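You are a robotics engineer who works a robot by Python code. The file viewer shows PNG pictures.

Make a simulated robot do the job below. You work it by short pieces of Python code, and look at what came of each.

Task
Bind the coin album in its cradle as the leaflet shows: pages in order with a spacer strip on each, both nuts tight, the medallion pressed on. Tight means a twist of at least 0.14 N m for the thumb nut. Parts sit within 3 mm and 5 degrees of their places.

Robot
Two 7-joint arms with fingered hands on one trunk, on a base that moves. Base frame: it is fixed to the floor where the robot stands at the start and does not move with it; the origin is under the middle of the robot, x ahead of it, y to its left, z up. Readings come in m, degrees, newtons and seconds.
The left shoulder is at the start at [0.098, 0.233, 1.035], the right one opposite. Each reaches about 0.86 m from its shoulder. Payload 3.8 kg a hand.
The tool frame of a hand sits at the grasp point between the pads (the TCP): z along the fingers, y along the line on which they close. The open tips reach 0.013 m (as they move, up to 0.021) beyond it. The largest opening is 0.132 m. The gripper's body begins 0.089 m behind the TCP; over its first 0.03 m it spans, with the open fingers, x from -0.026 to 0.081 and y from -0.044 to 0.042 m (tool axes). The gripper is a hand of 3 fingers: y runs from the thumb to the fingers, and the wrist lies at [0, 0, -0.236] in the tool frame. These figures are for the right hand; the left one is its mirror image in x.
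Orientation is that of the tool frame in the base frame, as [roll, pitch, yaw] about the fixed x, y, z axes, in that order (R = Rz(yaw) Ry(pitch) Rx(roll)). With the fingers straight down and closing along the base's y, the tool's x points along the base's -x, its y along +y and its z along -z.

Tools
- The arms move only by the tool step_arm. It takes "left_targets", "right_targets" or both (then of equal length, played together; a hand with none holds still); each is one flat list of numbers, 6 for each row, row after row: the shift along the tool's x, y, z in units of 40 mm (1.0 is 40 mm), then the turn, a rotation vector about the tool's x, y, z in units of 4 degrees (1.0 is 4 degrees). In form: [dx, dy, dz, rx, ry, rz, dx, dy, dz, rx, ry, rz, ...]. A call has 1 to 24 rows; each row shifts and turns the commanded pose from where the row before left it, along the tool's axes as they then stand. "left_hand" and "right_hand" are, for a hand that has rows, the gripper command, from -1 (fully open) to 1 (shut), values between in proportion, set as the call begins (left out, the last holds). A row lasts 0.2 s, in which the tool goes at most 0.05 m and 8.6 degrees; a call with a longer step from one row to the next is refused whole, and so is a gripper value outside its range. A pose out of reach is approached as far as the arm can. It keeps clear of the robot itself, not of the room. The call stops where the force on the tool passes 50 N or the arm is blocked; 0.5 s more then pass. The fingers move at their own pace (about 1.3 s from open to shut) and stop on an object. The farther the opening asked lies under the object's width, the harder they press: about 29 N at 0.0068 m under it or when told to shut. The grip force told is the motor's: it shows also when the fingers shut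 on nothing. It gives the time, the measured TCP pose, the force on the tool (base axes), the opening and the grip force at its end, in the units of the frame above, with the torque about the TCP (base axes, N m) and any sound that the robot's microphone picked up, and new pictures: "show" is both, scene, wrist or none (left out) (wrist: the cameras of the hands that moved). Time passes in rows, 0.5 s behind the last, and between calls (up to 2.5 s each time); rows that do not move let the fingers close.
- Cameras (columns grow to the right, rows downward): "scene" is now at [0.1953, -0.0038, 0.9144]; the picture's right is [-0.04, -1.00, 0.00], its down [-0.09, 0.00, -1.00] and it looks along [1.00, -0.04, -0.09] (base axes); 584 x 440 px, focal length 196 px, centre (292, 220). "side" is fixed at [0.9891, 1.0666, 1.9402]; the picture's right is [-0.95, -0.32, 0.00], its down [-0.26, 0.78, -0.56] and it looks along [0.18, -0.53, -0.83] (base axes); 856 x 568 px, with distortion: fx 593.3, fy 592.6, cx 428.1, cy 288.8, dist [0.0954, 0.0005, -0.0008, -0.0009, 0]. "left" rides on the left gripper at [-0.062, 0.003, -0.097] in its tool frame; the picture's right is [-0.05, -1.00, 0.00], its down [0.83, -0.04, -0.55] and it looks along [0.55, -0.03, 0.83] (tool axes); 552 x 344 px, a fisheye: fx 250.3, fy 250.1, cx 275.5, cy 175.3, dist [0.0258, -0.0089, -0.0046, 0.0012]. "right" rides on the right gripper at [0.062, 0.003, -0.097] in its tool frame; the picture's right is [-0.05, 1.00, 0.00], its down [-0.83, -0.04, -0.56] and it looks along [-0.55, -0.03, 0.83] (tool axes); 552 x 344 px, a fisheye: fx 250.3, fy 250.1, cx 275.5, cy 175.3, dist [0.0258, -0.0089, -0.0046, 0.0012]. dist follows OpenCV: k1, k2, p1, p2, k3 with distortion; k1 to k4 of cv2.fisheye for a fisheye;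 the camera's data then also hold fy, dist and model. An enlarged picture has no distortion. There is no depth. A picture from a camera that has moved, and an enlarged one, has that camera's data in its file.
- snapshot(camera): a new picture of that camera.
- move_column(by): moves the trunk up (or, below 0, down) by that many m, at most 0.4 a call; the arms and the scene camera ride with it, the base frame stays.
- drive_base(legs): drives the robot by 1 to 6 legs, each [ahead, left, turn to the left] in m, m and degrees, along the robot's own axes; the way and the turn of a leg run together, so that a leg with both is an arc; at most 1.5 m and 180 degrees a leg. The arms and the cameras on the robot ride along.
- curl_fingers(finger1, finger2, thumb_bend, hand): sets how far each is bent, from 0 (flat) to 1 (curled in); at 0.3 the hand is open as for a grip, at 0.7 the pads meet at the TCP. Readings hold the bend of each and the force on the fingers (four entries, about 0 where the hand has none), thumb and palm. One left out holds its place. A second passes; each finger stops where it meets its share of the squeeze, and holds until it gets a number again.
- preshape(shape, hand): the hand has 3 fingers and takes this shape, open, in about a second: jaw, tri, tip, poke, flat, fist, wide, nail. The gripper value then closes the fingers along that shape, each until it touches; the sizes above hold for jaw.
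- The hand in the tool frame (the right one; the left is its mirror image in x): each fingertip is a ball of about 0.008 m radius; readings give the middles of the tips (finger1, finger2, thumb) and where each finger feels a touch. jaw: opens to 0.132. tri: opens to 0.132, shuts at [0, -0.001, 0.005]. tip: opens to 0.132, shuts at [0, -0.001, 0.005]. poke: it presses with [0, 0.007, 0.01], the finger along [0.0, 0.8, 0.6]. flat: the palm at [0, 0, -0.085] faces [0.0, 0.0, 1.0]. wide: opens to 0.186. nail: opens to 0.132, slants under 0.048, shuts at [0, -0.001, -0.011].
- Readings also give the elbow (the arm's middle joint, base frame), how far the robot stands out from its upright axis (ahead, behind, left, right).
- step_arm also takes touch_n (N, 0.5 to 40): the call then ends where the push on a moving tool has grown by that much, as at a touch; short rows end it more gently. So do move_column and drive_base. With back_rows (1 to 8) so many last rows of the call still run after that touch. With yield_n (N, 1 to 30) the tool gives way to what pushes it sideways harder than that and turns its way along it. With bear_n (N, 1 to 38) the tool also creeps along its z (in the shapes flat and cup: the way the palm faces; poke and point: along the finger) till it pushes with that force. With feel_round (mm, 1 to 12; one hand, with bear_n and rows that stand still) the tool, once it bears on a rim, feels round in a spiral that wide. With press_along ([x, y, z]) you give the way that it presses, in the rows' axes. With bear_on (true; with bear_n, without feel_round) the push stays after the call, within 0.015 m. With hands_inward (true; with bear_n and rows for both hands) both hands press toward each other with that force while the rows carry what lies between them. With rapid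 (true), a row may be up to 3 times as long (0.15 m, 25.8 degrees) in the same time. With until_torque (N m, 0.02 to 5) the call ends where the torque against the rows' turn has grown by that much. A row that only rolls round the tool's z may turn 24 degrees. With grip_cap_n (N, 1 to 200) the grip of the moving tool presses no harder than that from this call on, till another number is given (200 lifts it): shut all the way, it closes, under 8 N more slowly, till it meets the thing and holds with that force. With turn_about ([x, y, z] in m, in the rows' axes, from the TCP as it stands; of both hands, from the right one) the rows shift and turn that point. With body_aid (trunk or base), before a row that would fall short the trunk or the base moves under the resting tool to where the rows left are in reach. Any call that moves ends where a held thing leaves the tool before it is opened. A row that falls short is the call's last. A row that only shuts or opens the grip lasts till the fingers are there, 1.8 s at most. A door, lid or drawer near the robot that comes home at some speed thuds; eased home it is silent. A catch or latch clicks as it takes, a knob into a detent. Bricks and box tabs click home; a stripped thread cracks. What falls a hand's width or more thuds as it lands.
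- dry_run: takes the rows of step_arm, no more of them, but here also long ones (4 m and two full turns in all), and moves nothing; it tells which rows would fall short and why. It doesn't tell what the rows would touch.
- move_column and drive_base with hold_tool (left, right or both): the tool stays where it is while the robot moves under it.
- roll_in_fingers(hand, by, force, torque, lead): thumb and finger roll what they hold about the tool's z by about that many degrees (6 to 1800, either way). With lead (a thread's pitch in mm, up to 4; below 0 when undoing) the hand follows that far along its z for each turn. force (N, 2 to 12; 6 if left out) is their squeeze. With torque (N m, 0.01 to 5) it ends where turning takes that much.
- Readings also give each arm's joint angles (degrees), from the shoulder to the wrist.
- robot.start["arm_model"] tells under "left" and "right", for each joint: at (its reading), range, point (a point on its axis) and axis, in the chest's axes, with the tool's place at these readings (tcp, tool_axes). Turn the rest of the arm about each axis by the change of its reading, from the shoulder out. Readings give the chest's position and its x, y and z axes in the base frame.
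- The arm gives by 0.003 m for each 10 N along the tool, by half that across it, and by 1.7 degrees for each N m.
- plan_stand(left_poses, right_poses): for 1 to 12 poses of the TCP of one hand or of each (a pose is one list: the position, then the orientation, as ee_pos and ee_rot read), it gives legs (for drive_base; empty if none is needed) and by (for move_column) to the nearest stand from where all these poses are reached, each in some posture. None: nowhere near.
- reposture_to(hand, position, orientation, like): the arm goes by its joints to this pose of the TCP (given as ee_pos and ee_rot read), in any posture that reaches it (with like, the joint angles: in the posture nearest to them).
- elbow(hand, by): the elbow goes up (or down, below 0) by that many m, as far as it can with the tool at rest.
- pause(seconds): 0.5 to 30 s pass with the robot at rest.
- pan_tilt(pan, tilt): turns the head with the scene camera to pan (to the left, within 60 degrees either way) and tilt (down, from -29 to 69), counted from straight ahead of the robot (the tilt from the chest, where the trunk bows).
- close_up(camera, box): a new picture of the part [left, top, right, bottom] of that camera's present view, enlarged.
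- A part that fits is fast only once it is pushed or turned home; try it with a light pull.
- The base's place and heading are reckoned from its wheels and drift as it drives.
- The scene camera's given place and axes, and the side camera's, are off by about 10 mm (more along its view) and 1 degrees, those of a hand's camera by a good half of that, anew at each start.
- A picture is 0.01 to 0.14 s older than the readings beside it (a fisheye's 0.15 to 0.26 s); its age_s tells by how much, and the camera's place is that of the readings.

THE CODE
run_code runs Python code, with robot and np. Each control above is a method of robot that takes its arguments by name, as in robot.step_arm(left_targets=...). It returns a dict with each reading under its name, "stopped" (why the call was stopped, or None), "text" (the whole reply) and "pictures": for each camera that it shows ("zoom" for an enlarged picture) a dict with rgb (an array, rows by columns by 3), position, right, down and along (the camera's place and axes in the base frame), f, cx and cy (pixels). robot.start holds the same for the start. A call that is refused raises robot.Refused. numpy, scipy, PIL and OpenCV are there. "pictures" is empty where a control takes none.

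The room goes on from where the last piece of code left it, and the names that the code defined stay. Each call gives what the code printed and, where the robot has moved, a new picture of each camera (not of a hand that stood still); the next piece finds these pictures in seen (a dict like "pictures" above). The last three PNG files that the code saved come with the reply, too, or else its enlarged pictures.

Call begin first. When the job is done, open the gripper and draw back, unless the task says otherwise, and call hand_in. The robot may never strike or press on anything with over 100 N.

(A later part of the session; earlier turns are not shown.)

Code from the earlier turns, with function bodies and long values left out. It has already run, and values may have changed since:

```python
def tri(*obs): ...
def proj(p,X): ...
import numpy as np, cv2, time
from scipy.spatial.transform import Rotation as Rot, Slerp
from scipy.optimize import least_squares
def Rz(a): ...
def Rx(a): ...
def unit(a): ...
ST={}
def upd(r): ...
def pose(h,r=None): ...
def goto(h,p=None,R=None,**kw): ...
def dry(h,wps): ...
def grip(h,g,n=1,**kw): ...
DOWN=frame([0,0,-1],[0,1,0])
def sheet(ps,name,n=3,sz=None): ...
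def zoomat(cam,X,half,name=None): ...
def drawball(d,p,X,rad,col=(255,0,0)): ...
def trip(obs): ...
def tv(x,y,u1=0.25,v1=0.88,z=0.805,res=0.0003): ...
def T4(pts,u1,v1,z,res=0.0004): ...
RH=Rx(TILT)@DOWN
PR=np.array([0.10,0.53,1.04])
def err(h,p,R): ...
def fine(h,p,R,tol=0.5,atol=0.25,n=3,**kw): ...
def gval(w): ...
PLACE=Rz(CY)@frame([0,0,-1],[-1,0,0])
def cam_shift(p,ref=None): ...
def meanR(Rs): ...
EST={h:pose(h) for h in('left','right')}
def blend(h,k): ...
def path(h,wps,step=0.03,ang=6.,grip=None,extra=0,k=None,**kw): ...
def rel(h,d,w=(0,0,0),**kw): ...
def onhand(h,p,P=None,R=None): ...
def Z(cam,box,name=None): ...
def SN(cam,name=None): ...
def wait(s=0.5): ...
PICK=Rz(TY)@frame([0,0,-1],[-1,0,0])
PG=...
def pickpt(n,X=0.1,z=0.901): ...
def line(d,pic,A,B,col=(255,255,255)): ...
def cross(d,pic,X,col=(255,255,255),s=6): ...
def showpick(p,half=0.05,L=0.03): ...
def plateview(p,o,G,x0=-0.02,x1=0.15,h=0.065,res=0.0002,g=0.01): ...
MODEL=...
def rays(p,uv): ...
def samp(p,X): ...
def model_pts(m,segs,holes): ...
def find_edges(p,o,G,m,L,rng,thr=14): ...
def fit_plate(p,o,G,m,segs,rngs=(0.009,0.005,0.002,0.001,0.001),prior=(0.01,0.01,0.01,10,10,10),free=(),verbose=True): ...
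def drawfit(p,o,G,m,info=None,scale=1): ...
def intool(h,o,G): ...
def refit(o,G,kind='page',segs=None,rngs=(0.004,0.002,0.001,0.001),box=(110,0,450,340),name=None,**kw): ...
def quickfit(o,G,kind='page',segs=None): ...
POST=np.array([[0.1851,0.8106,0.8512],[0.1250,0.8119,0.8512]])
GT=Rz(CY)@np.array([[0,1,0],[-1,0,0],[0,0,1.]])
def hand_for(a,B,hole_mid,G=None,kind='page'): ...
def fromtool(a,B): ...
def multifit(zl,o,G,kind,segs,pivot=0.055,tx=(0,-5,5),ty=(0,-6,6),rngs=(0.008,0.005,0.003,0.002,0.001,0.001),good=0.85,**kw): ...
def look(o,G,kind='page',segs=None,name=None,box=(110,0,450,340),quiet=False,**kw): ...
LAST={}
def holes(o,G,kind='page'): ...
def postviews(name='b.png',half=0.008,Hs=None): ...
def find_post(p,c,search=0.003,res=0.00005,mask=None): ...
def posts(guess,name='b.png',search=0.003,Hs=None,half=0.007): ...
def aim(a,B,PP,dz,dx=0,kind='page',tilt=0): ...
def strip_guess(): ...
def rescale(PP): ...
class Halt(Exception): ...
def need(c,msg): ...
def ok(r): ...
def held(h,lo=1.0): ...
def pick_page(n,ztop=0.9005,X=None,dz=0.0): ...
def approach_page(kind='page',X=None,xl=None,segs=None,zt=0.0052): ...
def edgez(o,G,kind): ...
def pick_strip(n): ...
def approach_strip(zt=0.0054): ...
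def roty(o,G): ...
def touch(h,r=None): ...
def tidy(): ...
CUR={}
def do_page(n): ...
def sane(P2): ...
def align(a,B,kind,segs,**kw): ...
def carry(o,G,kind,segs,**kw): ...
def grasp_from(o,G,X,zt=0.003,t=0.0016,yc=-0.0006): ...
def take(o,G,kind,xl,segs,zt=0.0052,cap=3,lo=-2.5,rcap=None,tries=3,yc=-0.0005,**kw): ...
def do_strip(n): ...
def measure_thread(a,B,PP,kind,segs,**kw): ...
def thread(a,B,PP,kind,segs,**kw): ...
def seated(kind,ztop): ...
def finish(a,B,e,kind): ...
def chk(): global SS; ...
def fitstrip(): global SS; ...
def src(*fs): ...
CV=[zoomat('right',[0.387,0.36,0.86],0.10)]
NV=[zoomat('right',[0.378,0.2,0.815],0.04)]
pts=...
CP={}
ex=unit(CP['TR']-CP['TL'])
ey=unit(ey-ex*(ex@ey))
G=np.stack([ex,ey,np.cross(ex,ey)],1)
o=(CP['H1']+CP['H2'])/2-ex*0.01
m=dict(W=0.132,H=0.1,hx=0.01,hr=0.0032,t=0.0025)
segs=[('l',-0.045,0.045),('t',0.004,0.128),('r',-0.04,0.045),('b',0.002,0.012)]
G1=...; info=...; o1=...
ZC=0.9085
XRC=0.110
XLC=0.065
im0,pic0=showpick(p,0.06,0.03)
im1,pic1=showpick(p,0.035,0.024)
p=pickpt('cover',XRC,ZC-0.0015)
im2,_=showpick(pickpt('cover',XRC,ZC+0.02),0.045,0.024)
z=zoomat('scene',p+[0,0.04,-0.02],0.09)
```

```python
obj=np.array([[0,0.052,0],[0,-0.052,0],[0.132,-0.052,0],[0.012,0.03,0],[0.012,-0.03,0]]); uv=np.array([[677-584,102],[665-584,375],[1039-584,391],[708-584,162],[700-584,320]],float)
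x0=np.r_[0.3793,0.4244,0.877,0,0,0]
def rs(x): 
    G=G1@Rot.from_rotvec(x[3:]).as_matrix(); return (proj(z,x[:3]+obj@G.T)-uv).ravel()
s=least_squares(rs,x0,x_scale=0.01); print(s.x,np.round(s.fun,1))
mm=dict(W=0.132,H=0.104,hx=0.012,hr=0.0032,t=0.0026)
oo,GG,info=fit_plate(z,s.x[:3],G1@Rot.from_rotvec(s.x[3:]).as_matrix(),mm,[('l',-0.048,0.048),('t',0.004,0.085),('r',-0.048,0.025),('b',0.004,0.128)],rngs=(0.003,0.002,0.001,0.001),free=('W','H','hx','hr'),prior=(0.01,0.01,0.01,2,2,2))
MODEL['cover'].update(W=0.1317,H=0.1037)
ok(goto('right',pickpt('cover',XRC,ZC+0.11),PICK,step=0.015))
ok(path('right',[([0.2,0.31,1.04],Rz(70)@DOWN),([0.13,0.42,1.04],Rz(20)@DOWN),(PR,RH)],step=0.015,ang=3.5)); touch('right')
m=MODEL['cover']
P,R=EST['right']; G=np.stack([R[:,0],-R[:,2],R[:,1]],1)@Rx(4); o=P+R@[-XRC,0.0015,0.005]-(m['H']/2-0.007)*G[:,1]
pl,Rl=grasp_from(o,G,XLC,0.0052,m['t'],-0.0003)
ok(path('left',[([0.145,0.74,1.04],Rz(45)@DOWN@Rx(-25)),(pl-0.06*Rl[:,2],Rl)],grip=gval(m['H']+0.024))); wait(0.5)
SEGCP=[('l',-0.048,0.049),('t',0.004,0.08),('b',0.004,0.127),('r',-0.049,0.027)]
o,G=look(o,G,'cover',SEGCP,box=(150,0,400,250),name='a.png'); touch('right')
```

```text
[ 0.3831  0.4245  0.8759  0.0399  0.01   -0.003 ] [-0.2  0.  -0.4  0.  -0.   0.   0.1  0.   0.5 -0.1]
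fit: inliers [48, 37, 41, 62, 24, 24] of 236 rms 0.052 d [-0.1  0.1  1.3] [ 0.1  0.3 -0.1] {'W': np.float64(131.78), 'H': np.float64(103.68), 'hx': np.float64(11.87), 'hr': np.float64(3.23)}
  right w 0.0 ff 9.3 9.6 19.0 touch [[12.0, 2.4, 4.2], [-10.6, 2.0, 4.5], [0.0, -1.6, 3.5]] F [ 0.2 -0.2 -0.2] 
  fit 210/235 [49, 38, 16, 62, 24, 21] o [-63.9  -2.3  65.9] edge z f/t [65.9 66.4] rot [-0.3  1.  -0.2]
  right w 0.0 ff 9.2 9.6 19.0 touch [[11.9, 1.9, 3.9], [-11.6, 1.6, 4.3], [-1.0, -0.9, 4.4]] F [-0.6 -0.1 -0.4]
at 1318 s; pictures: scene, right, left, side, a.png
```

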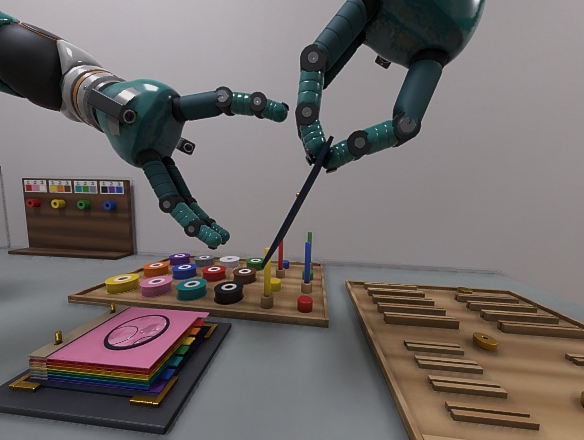

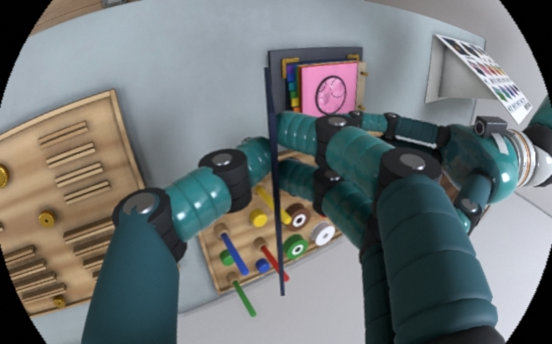

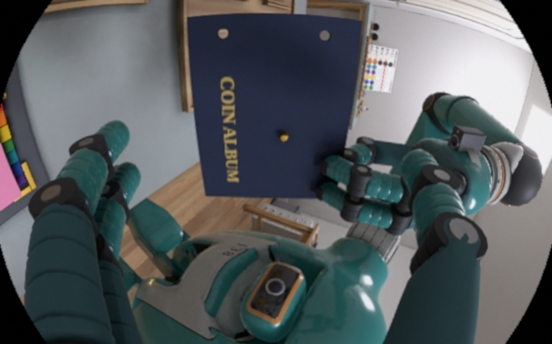

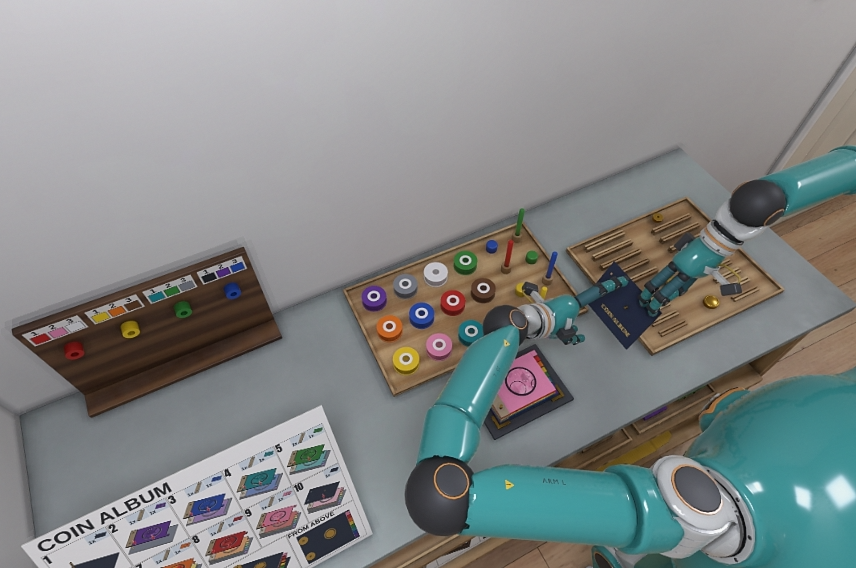

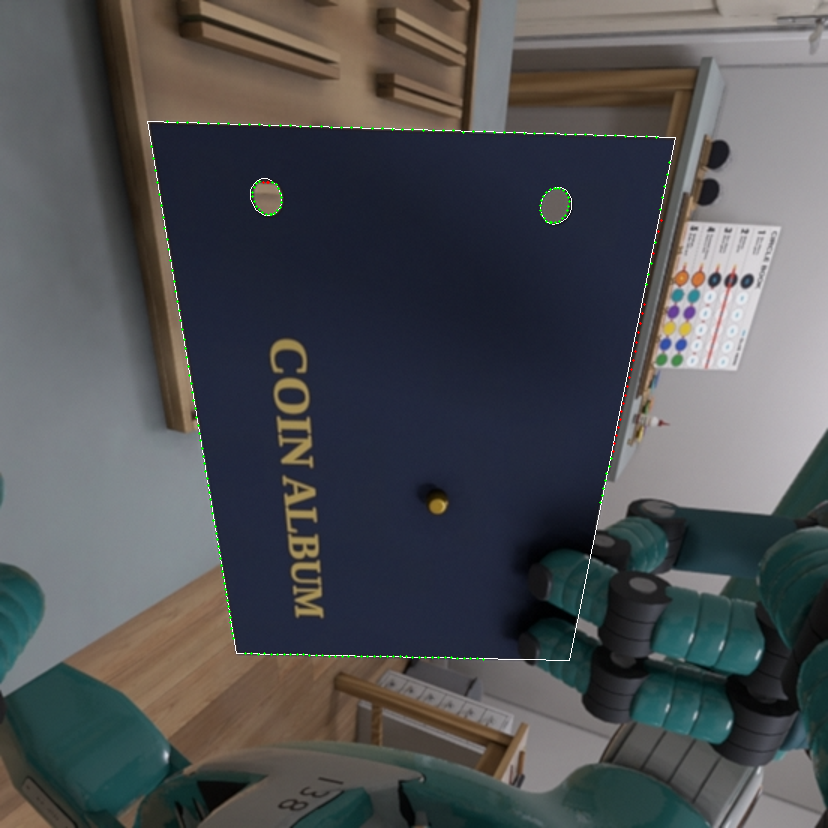

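```python
SEGCH=[('l',-0.048,0.049),('t',0.004,0.046),('b',0.004,0.036),('b',0.108,0.127),('r',-0.049,0.025)]
SEGCA=[('l',-0.048,0.049),('t',0.004,0.046),('b',0.004,0.036),('t',0.092,0.127),('b',0.108,0.127),('r',-0.03,0.049)]
kind='cover'; zt=0.0052; xl=XLC
pl,Rl=grasp_from(o,G,xl,zt,m['t'],-0.0003); ok(goto('left',pl-0.02*Rl[:,2],Rl,step=0.012,k=0)); wait(0.5)
o,G=look(o,G,kind,SEGCH,name='a.png',good=0.8); need(LAST['n']>0.7,'fit')
for i in range(3):
    pl,Rl=grasp_from(o,G,xl,zt,m['t'],-0.0003); ok(goto('left',pl,Rl,step=0.006,k=0,grip=gval(m['H']+0.008) if i==1 else None,extra=1 if i==1 else 0))
    o,G=look(o,G,kind,SEGCH,name='a.png',good=0.8); need(LAST['n']>0.7,'fit')
    pl,Rl=grasp_from(o,G,xl,zt,m['t'],-0.0003); e=EST['left'][0]-pl
    if i>=1 and np.linalg.norm(e)<0.0008: break
CUR['oG']=(o,G); print(ST['r']['left_fingertips'])
CUR['oG']=take(o,G,'cover',XLC,SEGCH,zt=0.0053,lo=0,cap=3.5)
```

```text
fit 177/182 [49, 33, 21, 26, 24, 24] o [-65.9  -0.   23.3] edge z f/t [25.3 24. ] rot [ 0.7 -0.1 -0.1]
  fit 175/182 [49, 33, 21, 24, 24, 24] o [-65.   -0.3   5.4] edge z f/t [7.7 5.9] rot [ 1.  -0.1 -0. ]
  fit 173/182 [48, 31, 21, 25, 24, 24] o [-64.6  -0.5  -0. ] edge z f/t [2.3 0.5] rot [ 1.  -0.1  0. ]
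  fit 172/182 [49, 31, 21, 23, 24, 24] o [-64.5  -1.    3.6] edge z f/t [4.9 4. ] rot [0.5 0.4 0.2]
[[-0.0122, 0.064, 0.0057], [0.0116, 0.064, 0.0057], [0.0003, -0.0648, 0.0041]]
  aligned after 0 [-0.2  0.2  0. ] [5.1 4. ]
  left w 0.1023 ff 1.2 1.7 2.2 touch [[-10.8, 51.6, 5.5], [12.3, 52.6, 4.9], [-0.6, -51.5, 4.3]] F [-0.4  1.1 -0.8] 
  fit 174/182 [48, 33, 21, 24, 24, 24] o [-64.9  -1.6   3.3] edge z f/t [4.4 3.9] rot [0.2 0.4 0.4]
  left w 0.1018 ff 1.2 1.8 2.8 touch [[-12.1, 52.2, 4.9], [12.2, 51.9, 4.9], [0.4, -51.8, 2.7]] F [ 0.4  0.2 -0.2] 
  fit 169/182 [47, 31, 21, 22, 24, 24] o [-64.9  -1.9   3.7] edge z f/t [5.  4.5] rot [0.3 0.2 0.4]
  fit 171/182 [48, 31, 21, 23, 24, 24] o [-64.9  -1.9   3.7] edge z f/t [5.  4.5] rot [0.3 0.2 0.4]
at 1330 s; pictures: scene, right, left, side, a.png
```

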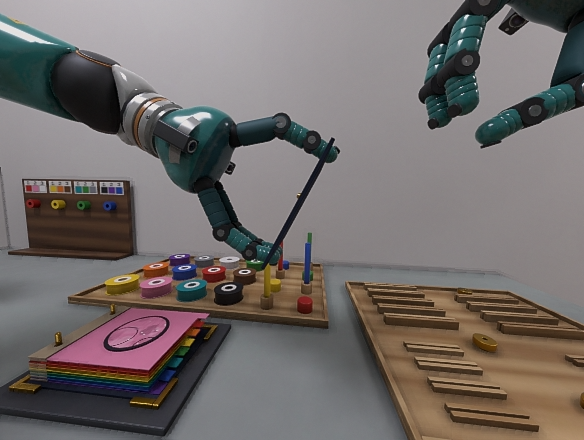

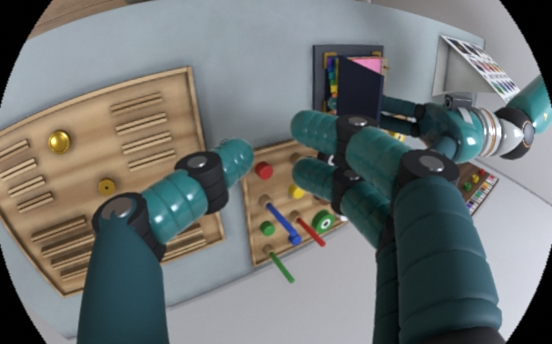

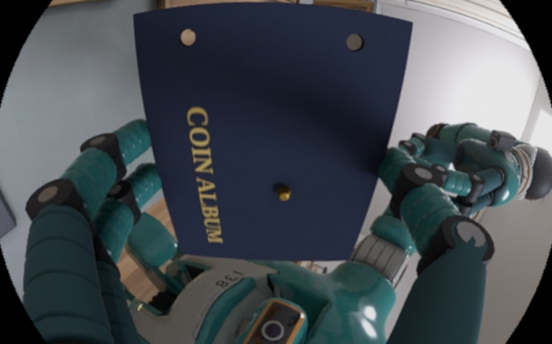

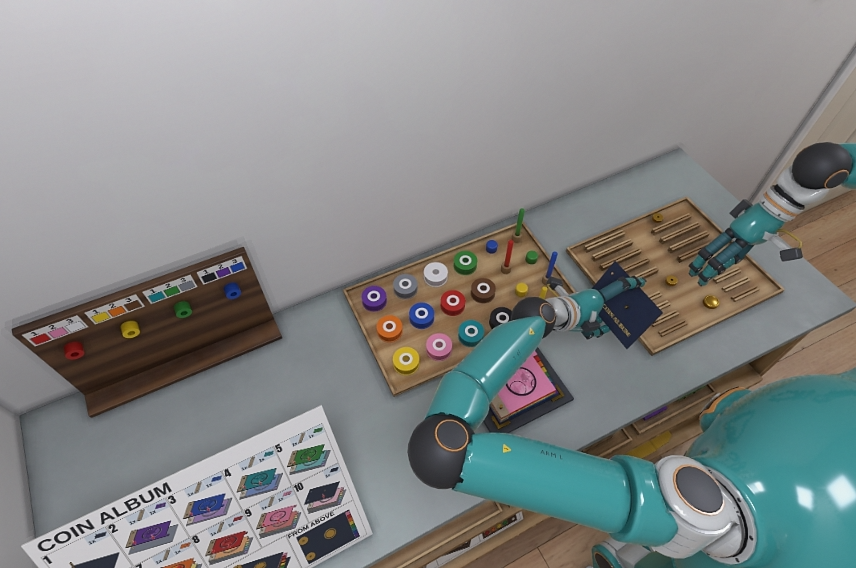

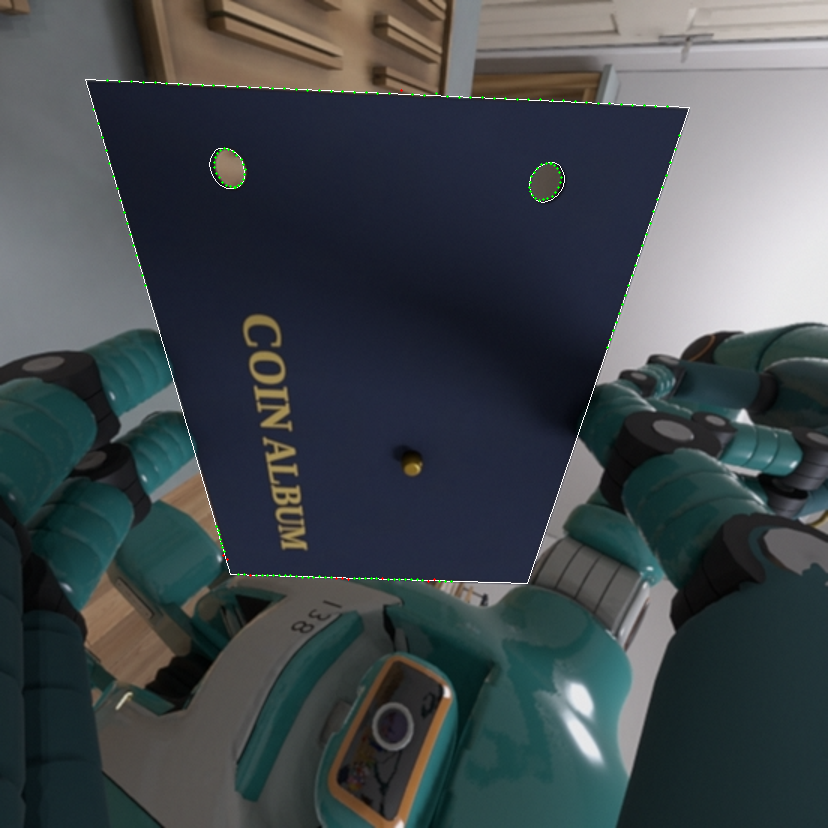

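```python
CUR['aBP']=carry(*CUR['oG'],'cover',SEGCA)
```

```text
left w 0.1018 ff 1.2 1.7 2.9 touch [[-12.1, 51.2, 4.7], [11.7, 51.0, 5.0], [-0.1, -53.3, 2.7]] F [ 0.4  0.3 -0.1] 
  fit 188/202 [49, 32, 33, 26, 24, 24] o [-64.9  -2.1   3.6] edge z f/t [5.4 4.8] rot [ 0.4 -0.2  0.4]
  fit 180/202 [49, 36, 39, 26, 15, 15] o [-64.9  -2.1   3.6] edge z f/t [5.4 4.9] rot [ 0.3 -0.2  0.4]
  fit 180/202 [49, 37, 39, 26, 15, 14] o [-64.9  -2.1   3.6] edge z f/t [5.4 4.8] rot [ 0.3 -0.2  0.4]
  posts [ 0.55 -0.3   0.65 -0.25] spacing 60.02
  holes - posts [-0.51  0.5   4.59 -0.51  0.45  4.57]
at 1342 s; pictures: scene, left, side, a.png, b.png
```

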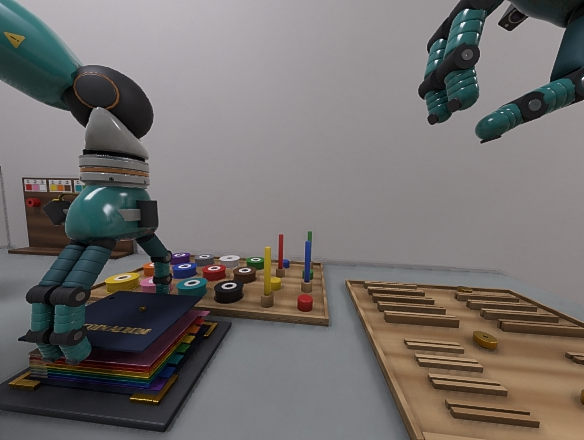

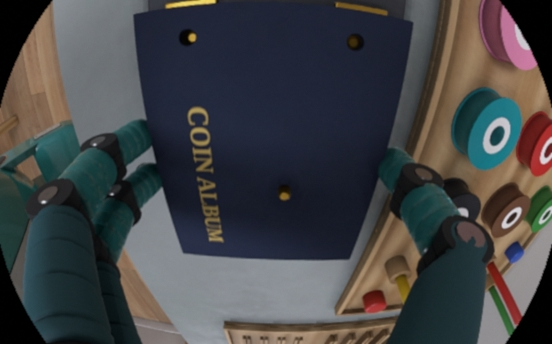

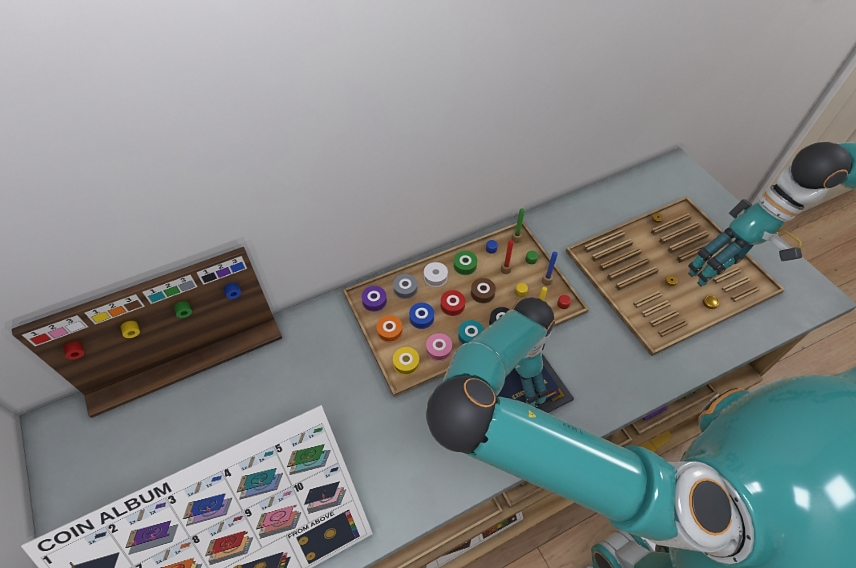

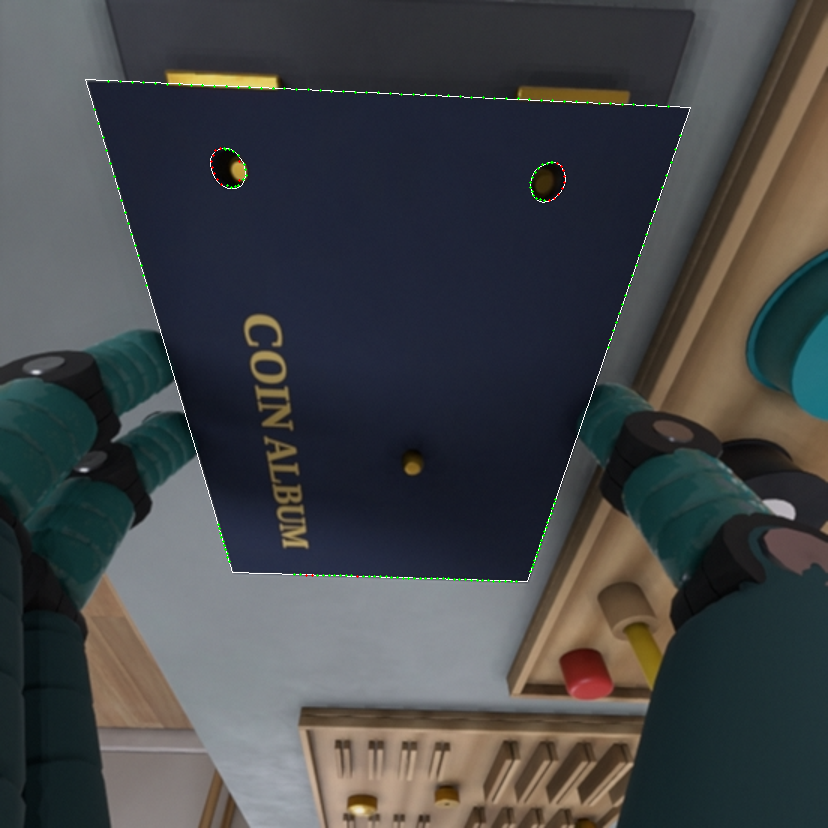

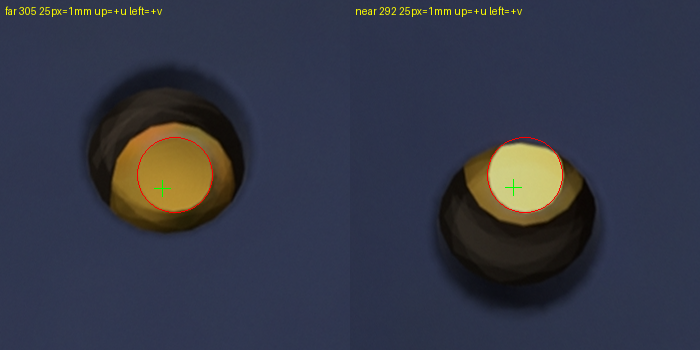

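```python
CUR['aBe']=thread(*CUR['aBP'],'cover',SEGCA)
a,B,e=CUR['aBe']; print(e*1000)
e=e.mean(0); dz=-(0.0085-e[2])
P,R=EST['left']
r=path('left',[(P+[e[0]*0.6,e[1]*0.6,max(dz,-0.001)],None),(P+[e[0]*0.6,e[1]*0.6,dz],None)],step=0.002,k=0,touch_n=2); touch('left'); wait(0.5)
o,G=look(*fromtool(a,B),'cover',SEGCA,name='a.png',good=0.72); print(holes(o,G,'cover')-POST)
upd(robot.pan_tilt(pan=35,tilt=20)); z2=zoomat('scene',[0.15,0.785,0.835],0.06,'c.png')
```

```text
left w 0.1018 ff 1.2 1.7 2.9 touch [[-12.0, 51.4, 4.8], [11.7, 50.0, 4.8], [-0.1, -52.9, 2.9]] F [-0.1 -0.6 -0.7] 
  fit 173/202 [49, 35, 39, 26, 14, 10] o [-64.9  -2.    3.6] edge z f/t [5.5 4.8] rot [ 0.4 -0.2  0.4]
  posts [0.14 0.3  0.31 0.35] spacing 59.95
  posts - holes [-0.24  0.48  3.4  -0.24  0.54  3.45]
  fit 170/202 [49, 33, 39, 26, 11, 12] o [-64.9  -2.1   3.6] edge z f/t [5.5 4.8] rot [ 0.3 -0.2  0.4]
  posts [-0.18 -0.4   0.48 -0.3 ] spacing 59.45
  posts - holes [-0.2  -0.63  3.42 -0.19 -0.5   3.44]
  fit 174/202 [49, 37, 39, 26, 12, 11] o [-64.9  -2.    3.6] edge z f/t [5.5 4.8] rot [ 0.4 -0.2  0.4]
  posts [-0.04  0.2  -0.17  0.21] spacing 60.25
  posts - holes [-0.26  0.44  4.53 -0.26  0.46  4.58]
  fit 168/202 [49, 36, 39, 26, 10, 8] o [-64.9  -2.1   3.6] edge z f/t [5.4 4.9] rot [ 0.3 -0.2  0.4]
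  posts [-0.25  0.42 -0.33  0.48] spacing 60.20
  posts - holes [-0.31  0.34  5.68 -0.31  0.41  5.65]
[[-0.3123  0.3402  5.6773]
 [-0.3108  0.4054  5.6458]]
  left w 0.1004 ff 0.7 1.3 2.1 touch [[-12.4, 51.1, 5.8], [11.9, 51.1, 5.9], [0.5, -52.7, 4.8]] F [ 1.   1.3 -0.3] 
  fit 152/202 [48, 34, 37, 26, 2, 5] o [-64.8  -2.5   2.4] edge z f/t [5.6 5.1] rot [ 0.3 -1.5  0.3]
[[ 0.0002  0.0004 -0.0078]
 [ 0.0004  0.0002 -0.0077]]
at 1350 s; pictures: scene, left, side, b.png, a.png, c.png
```

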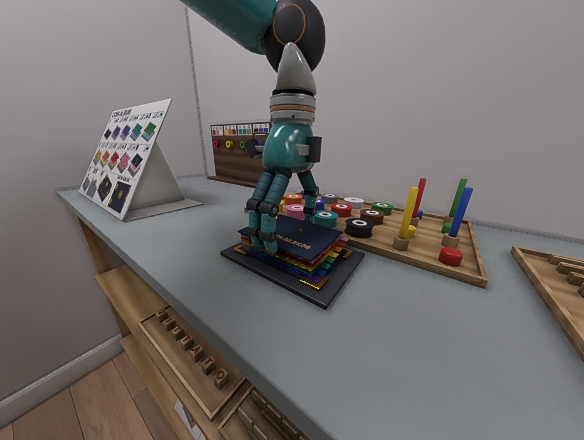

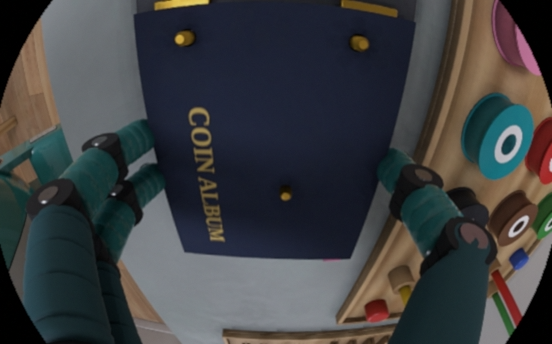

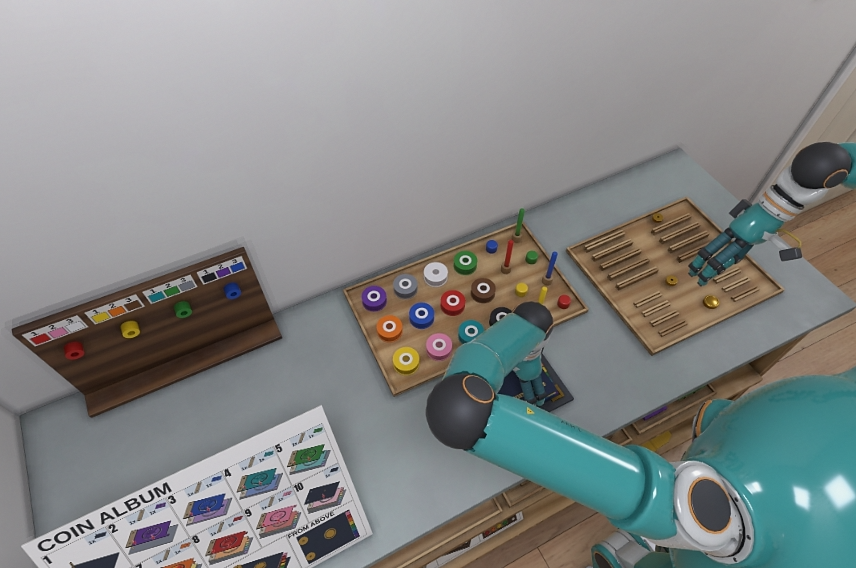

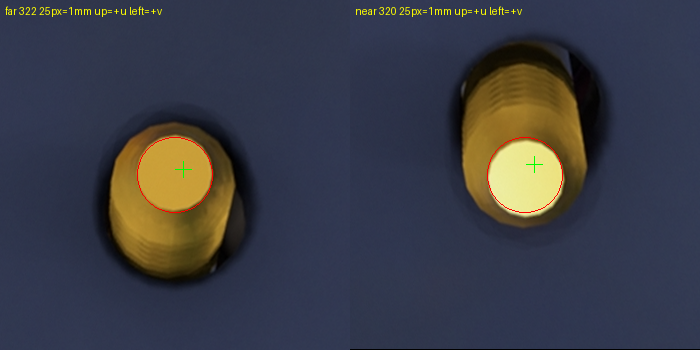

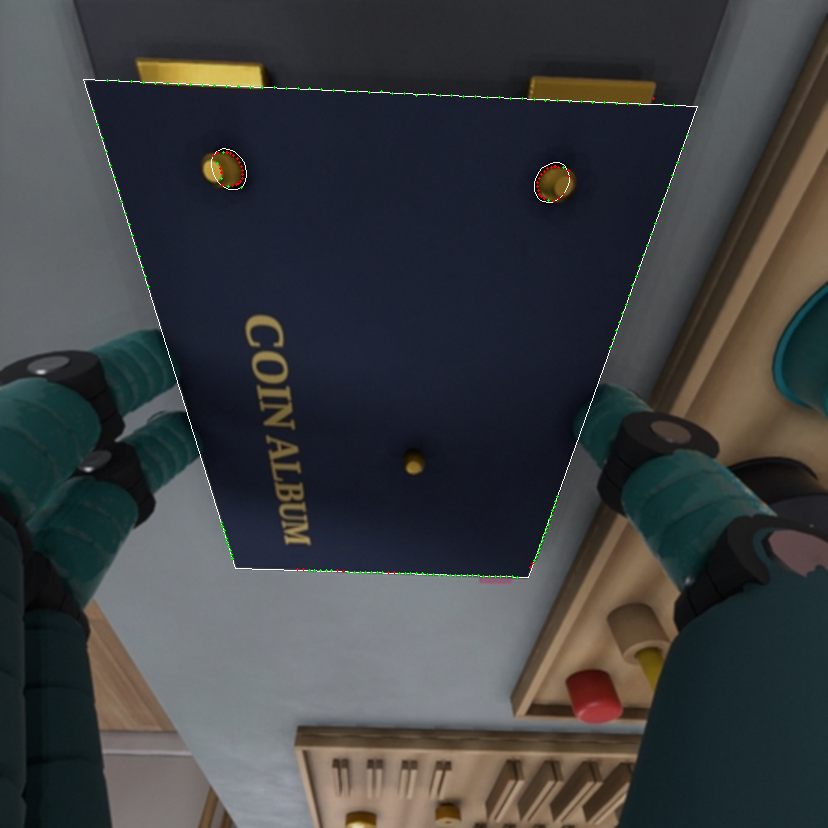

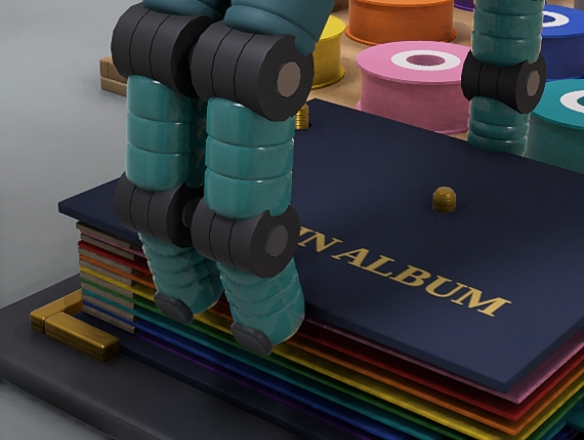

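```python
grip('left',gval(0.1037+0.017),2); need(not held('left',0.5),'still touching')
ok(rel('left',[0,0,0.035],step=0.01)); ok(goto('left',[0.155,0.79,0.90],PLACE)); wait(0.5)
z1=Z('left',[160,10,400,250]); z2=zoomat('scene',[0.15,0.775,0.83],0.07); z3=zoomat('scene',[0.125,0.805,0.835],0.025); z4=zoomat('scene',[0.185,0.805,0.84],0.025)
sheet([z1,z2,z3,z4],'c.png',2)
o=POST.mean(0)-GT[:,0]*0.012; o[2]=0.841
SEGCF=[('l',-0.048,0.049),('t',0.004,0.127),('b',0.004,0.127),('r',-0.049,0.049)]
oo,GG,info=fit_plate(z1,o,GT,MODEL['cover'],SEGCF,rngs=(0.003,0.002,0.001,0.001),prior=(0.002,0.002,0.004,2,2,2)); print(oo,GG,holes(oo,GG,'cover')-POST)
drawfit(z1,oo,GG,MODEL['cover'],info,1.5).save('a.png')
```

```text
fit: inliers [48, 49, 54, 62, 9, 9] of 270 rms 0.094 d [-0.4 -0.8 -1. ] [-0.4 -0.2 -0.1] {}
[0.1545 0.8237 0.84  ] [[-0.0243  0.9997  0.0067]
 [-0.9997 -0.0243  0.0037]
 [ 0.0039 -0.0066  1.    ]] [[-0.0009  0.0003 -0.0113]
 [-0.0008  0.0005 -0.011 ]]
at 1354 s; pictures: scene, left, side, c.png, a.png
```

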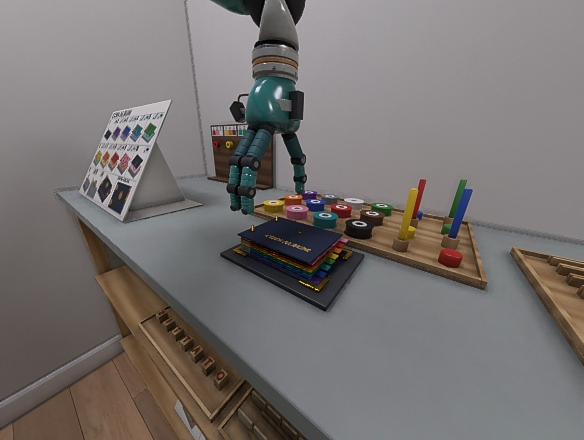

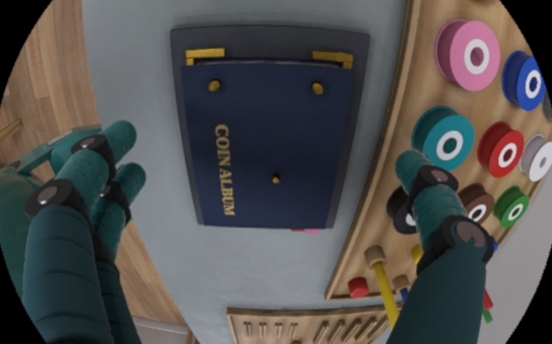

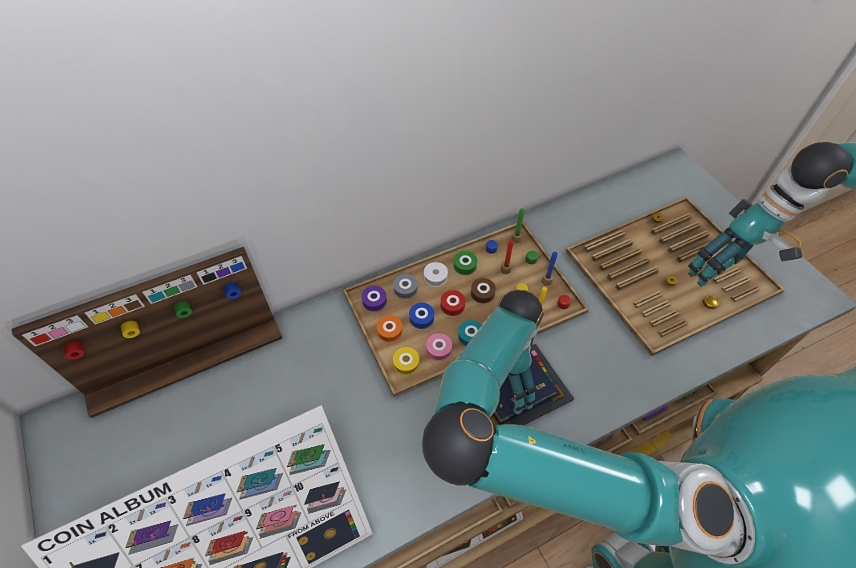

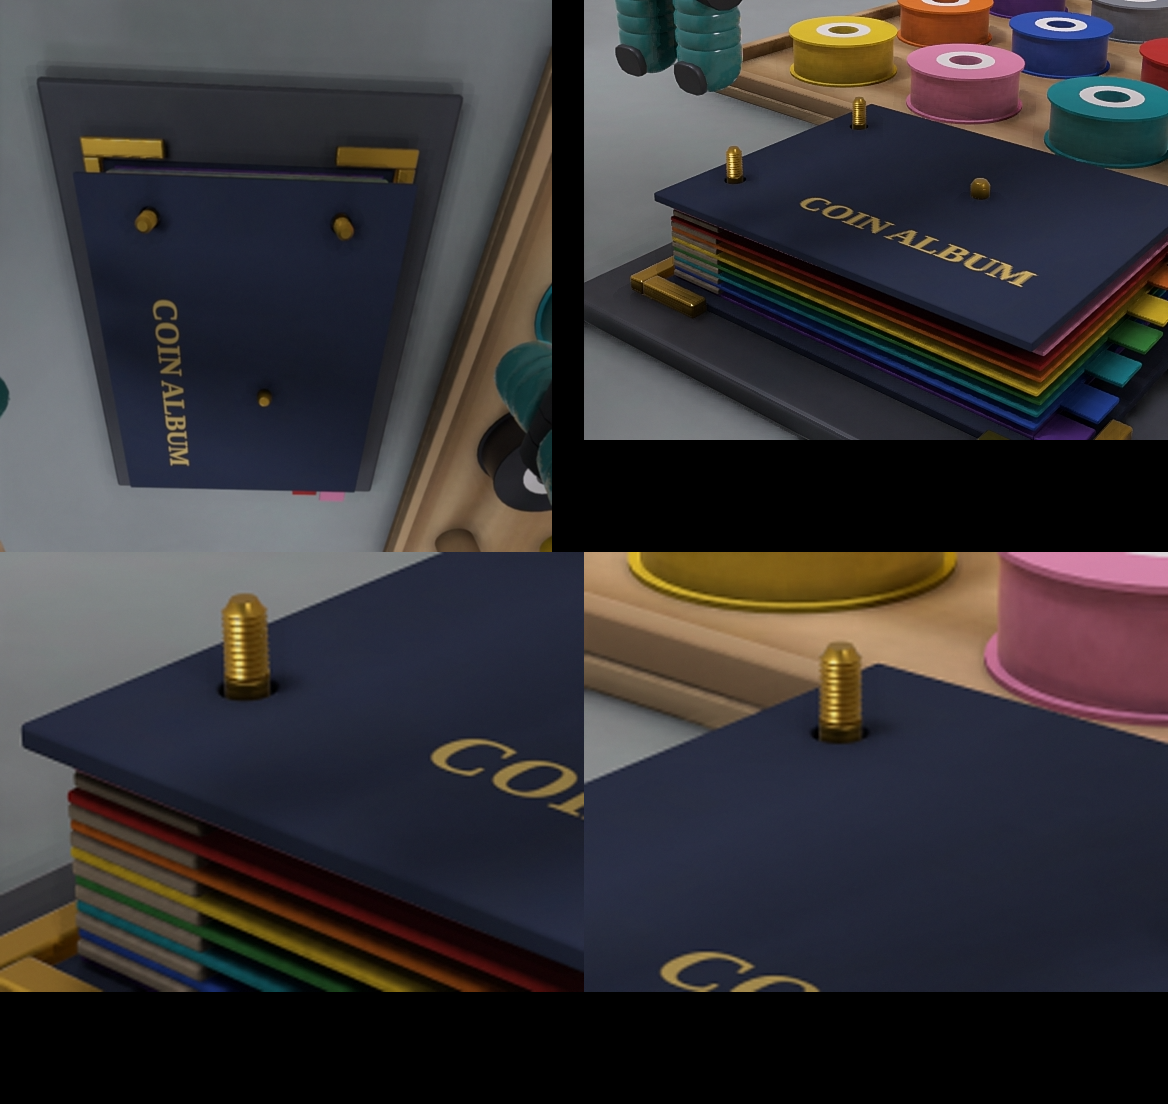

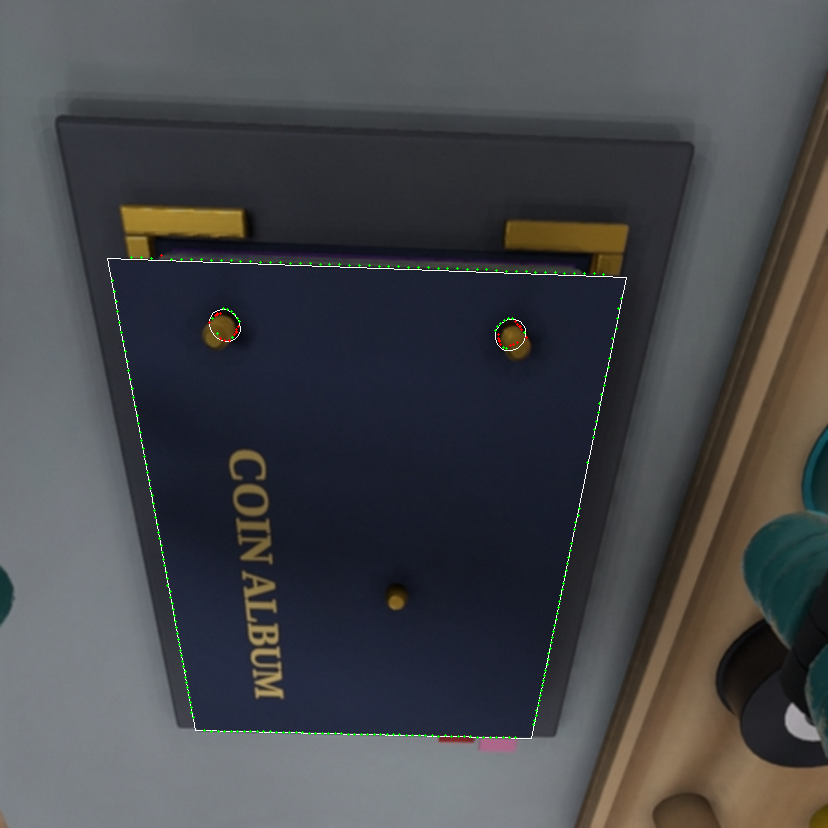

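```python
COVER=(oo,GG)
ok(goto('left',[0.15,0.80,0.97],PLACE,step=0.02))
upd(robot.pan_tilt(pan=-30,tilt=15))
a=zoomat('scene',[0.2116,0.2934,0.812],0.022); b=zoomat('scene',[0.127,0.2537,0.81],0.025); c=zoomat('scene',[0.372,0.2,0.812],0.03)
sheet([a,b,c],'c.png',2)
for yaw in (0,30,60,90,120):
    for P_ in POST:
        r=dry('right',[([0.13,0.6,0.95],Rz(yaw)@DOWN),(P_+[0,0,0.05],None),(P_+[0,0,0.0],None)]); print(yaw,P_,r['text'][:160].replace('\n',' | '))
for yaw in (0,-30,-60,-90,-120):
    r=dry('left',[([0.13,0.6,0.95],Rz(yaw)@DOWN),([0.2116,0.2934,0.86],None),([0.2116,0.2934,0.818],None)]); print('L',yaw,r['text'][:160].replace('\n',' | '))
print(ST['r']['text'])
```

```text
0 [0.1851 0.8106 0.8512] right hand would fall short: row 2, 3 (row 2: the arm would meet the other arm; short by 0.09 m and 0.0 degrees; no clear posture reaches the last pose from her
0 [0.125  0.8119 0.8512] right hand would fall short: row 2, 3 (row 2: the arm would meet the other arm; short by 0.086 m and 0.0 degrees; no clear posture reaches the last pose from he
30 [0.1851 0.8106 0.8512] right hand would fall short: row 2, 3 (row 2: the arm would meet the other arm; short by 0.09 m and 0.0 degrees; no clear posture reaches the last pose from her
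30 [0.125  0.8119 0.8512] right hand would fall short: row 2, 3 (row 2: the arm would meet the other arm; short by 0.086 m and 0.0 degrees; the last pose is in reach with the trunk moved
60 [0.1851 0.8106 0.8512] right hand would fall short: row 2, 3 (row 2: the arm would meet the other arm; short by 0.088 m and 0.0 degrees; no clear posture reaches the last pose from he
60 [0.125  0.8119 0.8512] right hand would fall short: row 2, 3 (row 2: the arm would meet the other arm; short by 0.085 m and 0.0 degrees; the last pose is in reach with the trunk moved
90 [0.1851 0.8106 0.8512] right hand would fall short: row 2, 3 (row 2: the arm would meet the other arm; short by 0.092 m and 0.0 degrees; no clear posture reaches the last pose from he
90 [0.125  0.8119 0.8512] right hand would fall short: row 2, 3 (row 2: the arm would meet the other arm; short by 0.088 m and 0.0 degrees; no clear posture reaches the last pose from he
120 [0.1851 0.8106 0.8512] right hand would fall short: row 2, 3 (row 2: the arm would meet the other arm; short by 0.09 m and 0.0 degrees; no clear posture reaches the last pose from her
120 [0.125  0.8119 0.8512] right hand would fall short: row 2, 3 (row 2: the arm would meet the other arm; short by 0.085 m and 0.0 degrees; no clear posture reaches the last pose from he
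L 0 left hand would fall short: row 2, 3 (row 2: the arm would meet the other arm; short by 0.028 m and 0.0 degrees; no clear posture reaches the last pose from her
L -30 left hand would fall short: row 2, 3 (row 2: the arm would meet the other arm; short by 0.027 m and 0.0 degrees; no clear posture reaches the last pose from her
L -60 left hand would fall short: row 2, 3 (row 2: the arm would meet the other arm; short by 0.026 m and 0.0 degrees; no clear posture reaches the last pose from her
L -90 left hand would fall short: row 3, 4 (row 3: the arm would meet the other arm; short by 0.027 m and 0.0 degrees; the last pose is in reach with the trunk moved 
L -120 left hand would fall short: row 1, 2, 3 (row 1: joint 1, 7 at its end (1 is at the shoulder); short by 0.045 m and 34.0 degrees; the last pose is in reach with 
clock: 1357.0
left_ee_pos: [0.9961, 0.5439, 0.9714]
left_ee_rot: [-179.9, 0.1, -136.1]
left_contact_force: [-1.4, 0.8, 0.3]
left_wrist_torque: [0.01, 0.07, 0.0]
left_width: 0.1196
left_finger_force: 0.0
left_shape: jaw
left_bend: [0.34, 0.33, 0.34]
left_finger forces: [0.0, 0.0, 0.0, 0.0, 0.0, 0.0]
left_fingertips: [[-0.0117, 0.0686, 0.0057], [0.0119, 0.0687, 0.0049], [-0.0008, -0.0698, 0.0034]]
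left_joint angles: [147.3, 89.8, -116.0, 122.2, -68.4, 78.1, 52.3]
left_elbow: [1.0126, 0.8376, 1.2545]
right_ee_pos: [0.6959, 0.315, 1.0676]
right_ee_rot: [150.1, 0.1, 135.0]
right_contact_force: [0.0, -0.2, 0.5]
right_wrist_torque: [0.0, 0.04, -0.02]
right_width: 0.0174
right_finger_force: 0.1
right_shape: jaw
right_bend: [0.65, 0.66, 0.64]
right_finger forces: [0.0, 0.1, 0.0, 0.1, 0.0, 0.1]
right_fingertips: [[0.0123, 0.017, 0.0051], [-0.0125, 0.0162, 0.0049], [0.0002, -0.017, 0.0043]]
right_joint angles: [108.7, 84.0, -51.3, 127.4, 124.8, -74.2, -16.3]
right_elbow: [0.3491, 0.118, 1.1902]
trunk travel left (down, up): [-0.4, 0.081]
robot x, y, heading: [0.5096, 0.6497, -44.9]
stands out: [0.497, 0.28, 0.567, 0.556]
chest position: [0.5345, 0.6242, 1.104]
chest axes: [[0.6471, -0.6493, -0.3995], [0.7083, 0.7059, 0.0], [0.282, -0.283, 0.9167]]
head pan, tilt: [-30.0, 15.0]
at 1357 s; pictures: scene, left, side, c.png
```

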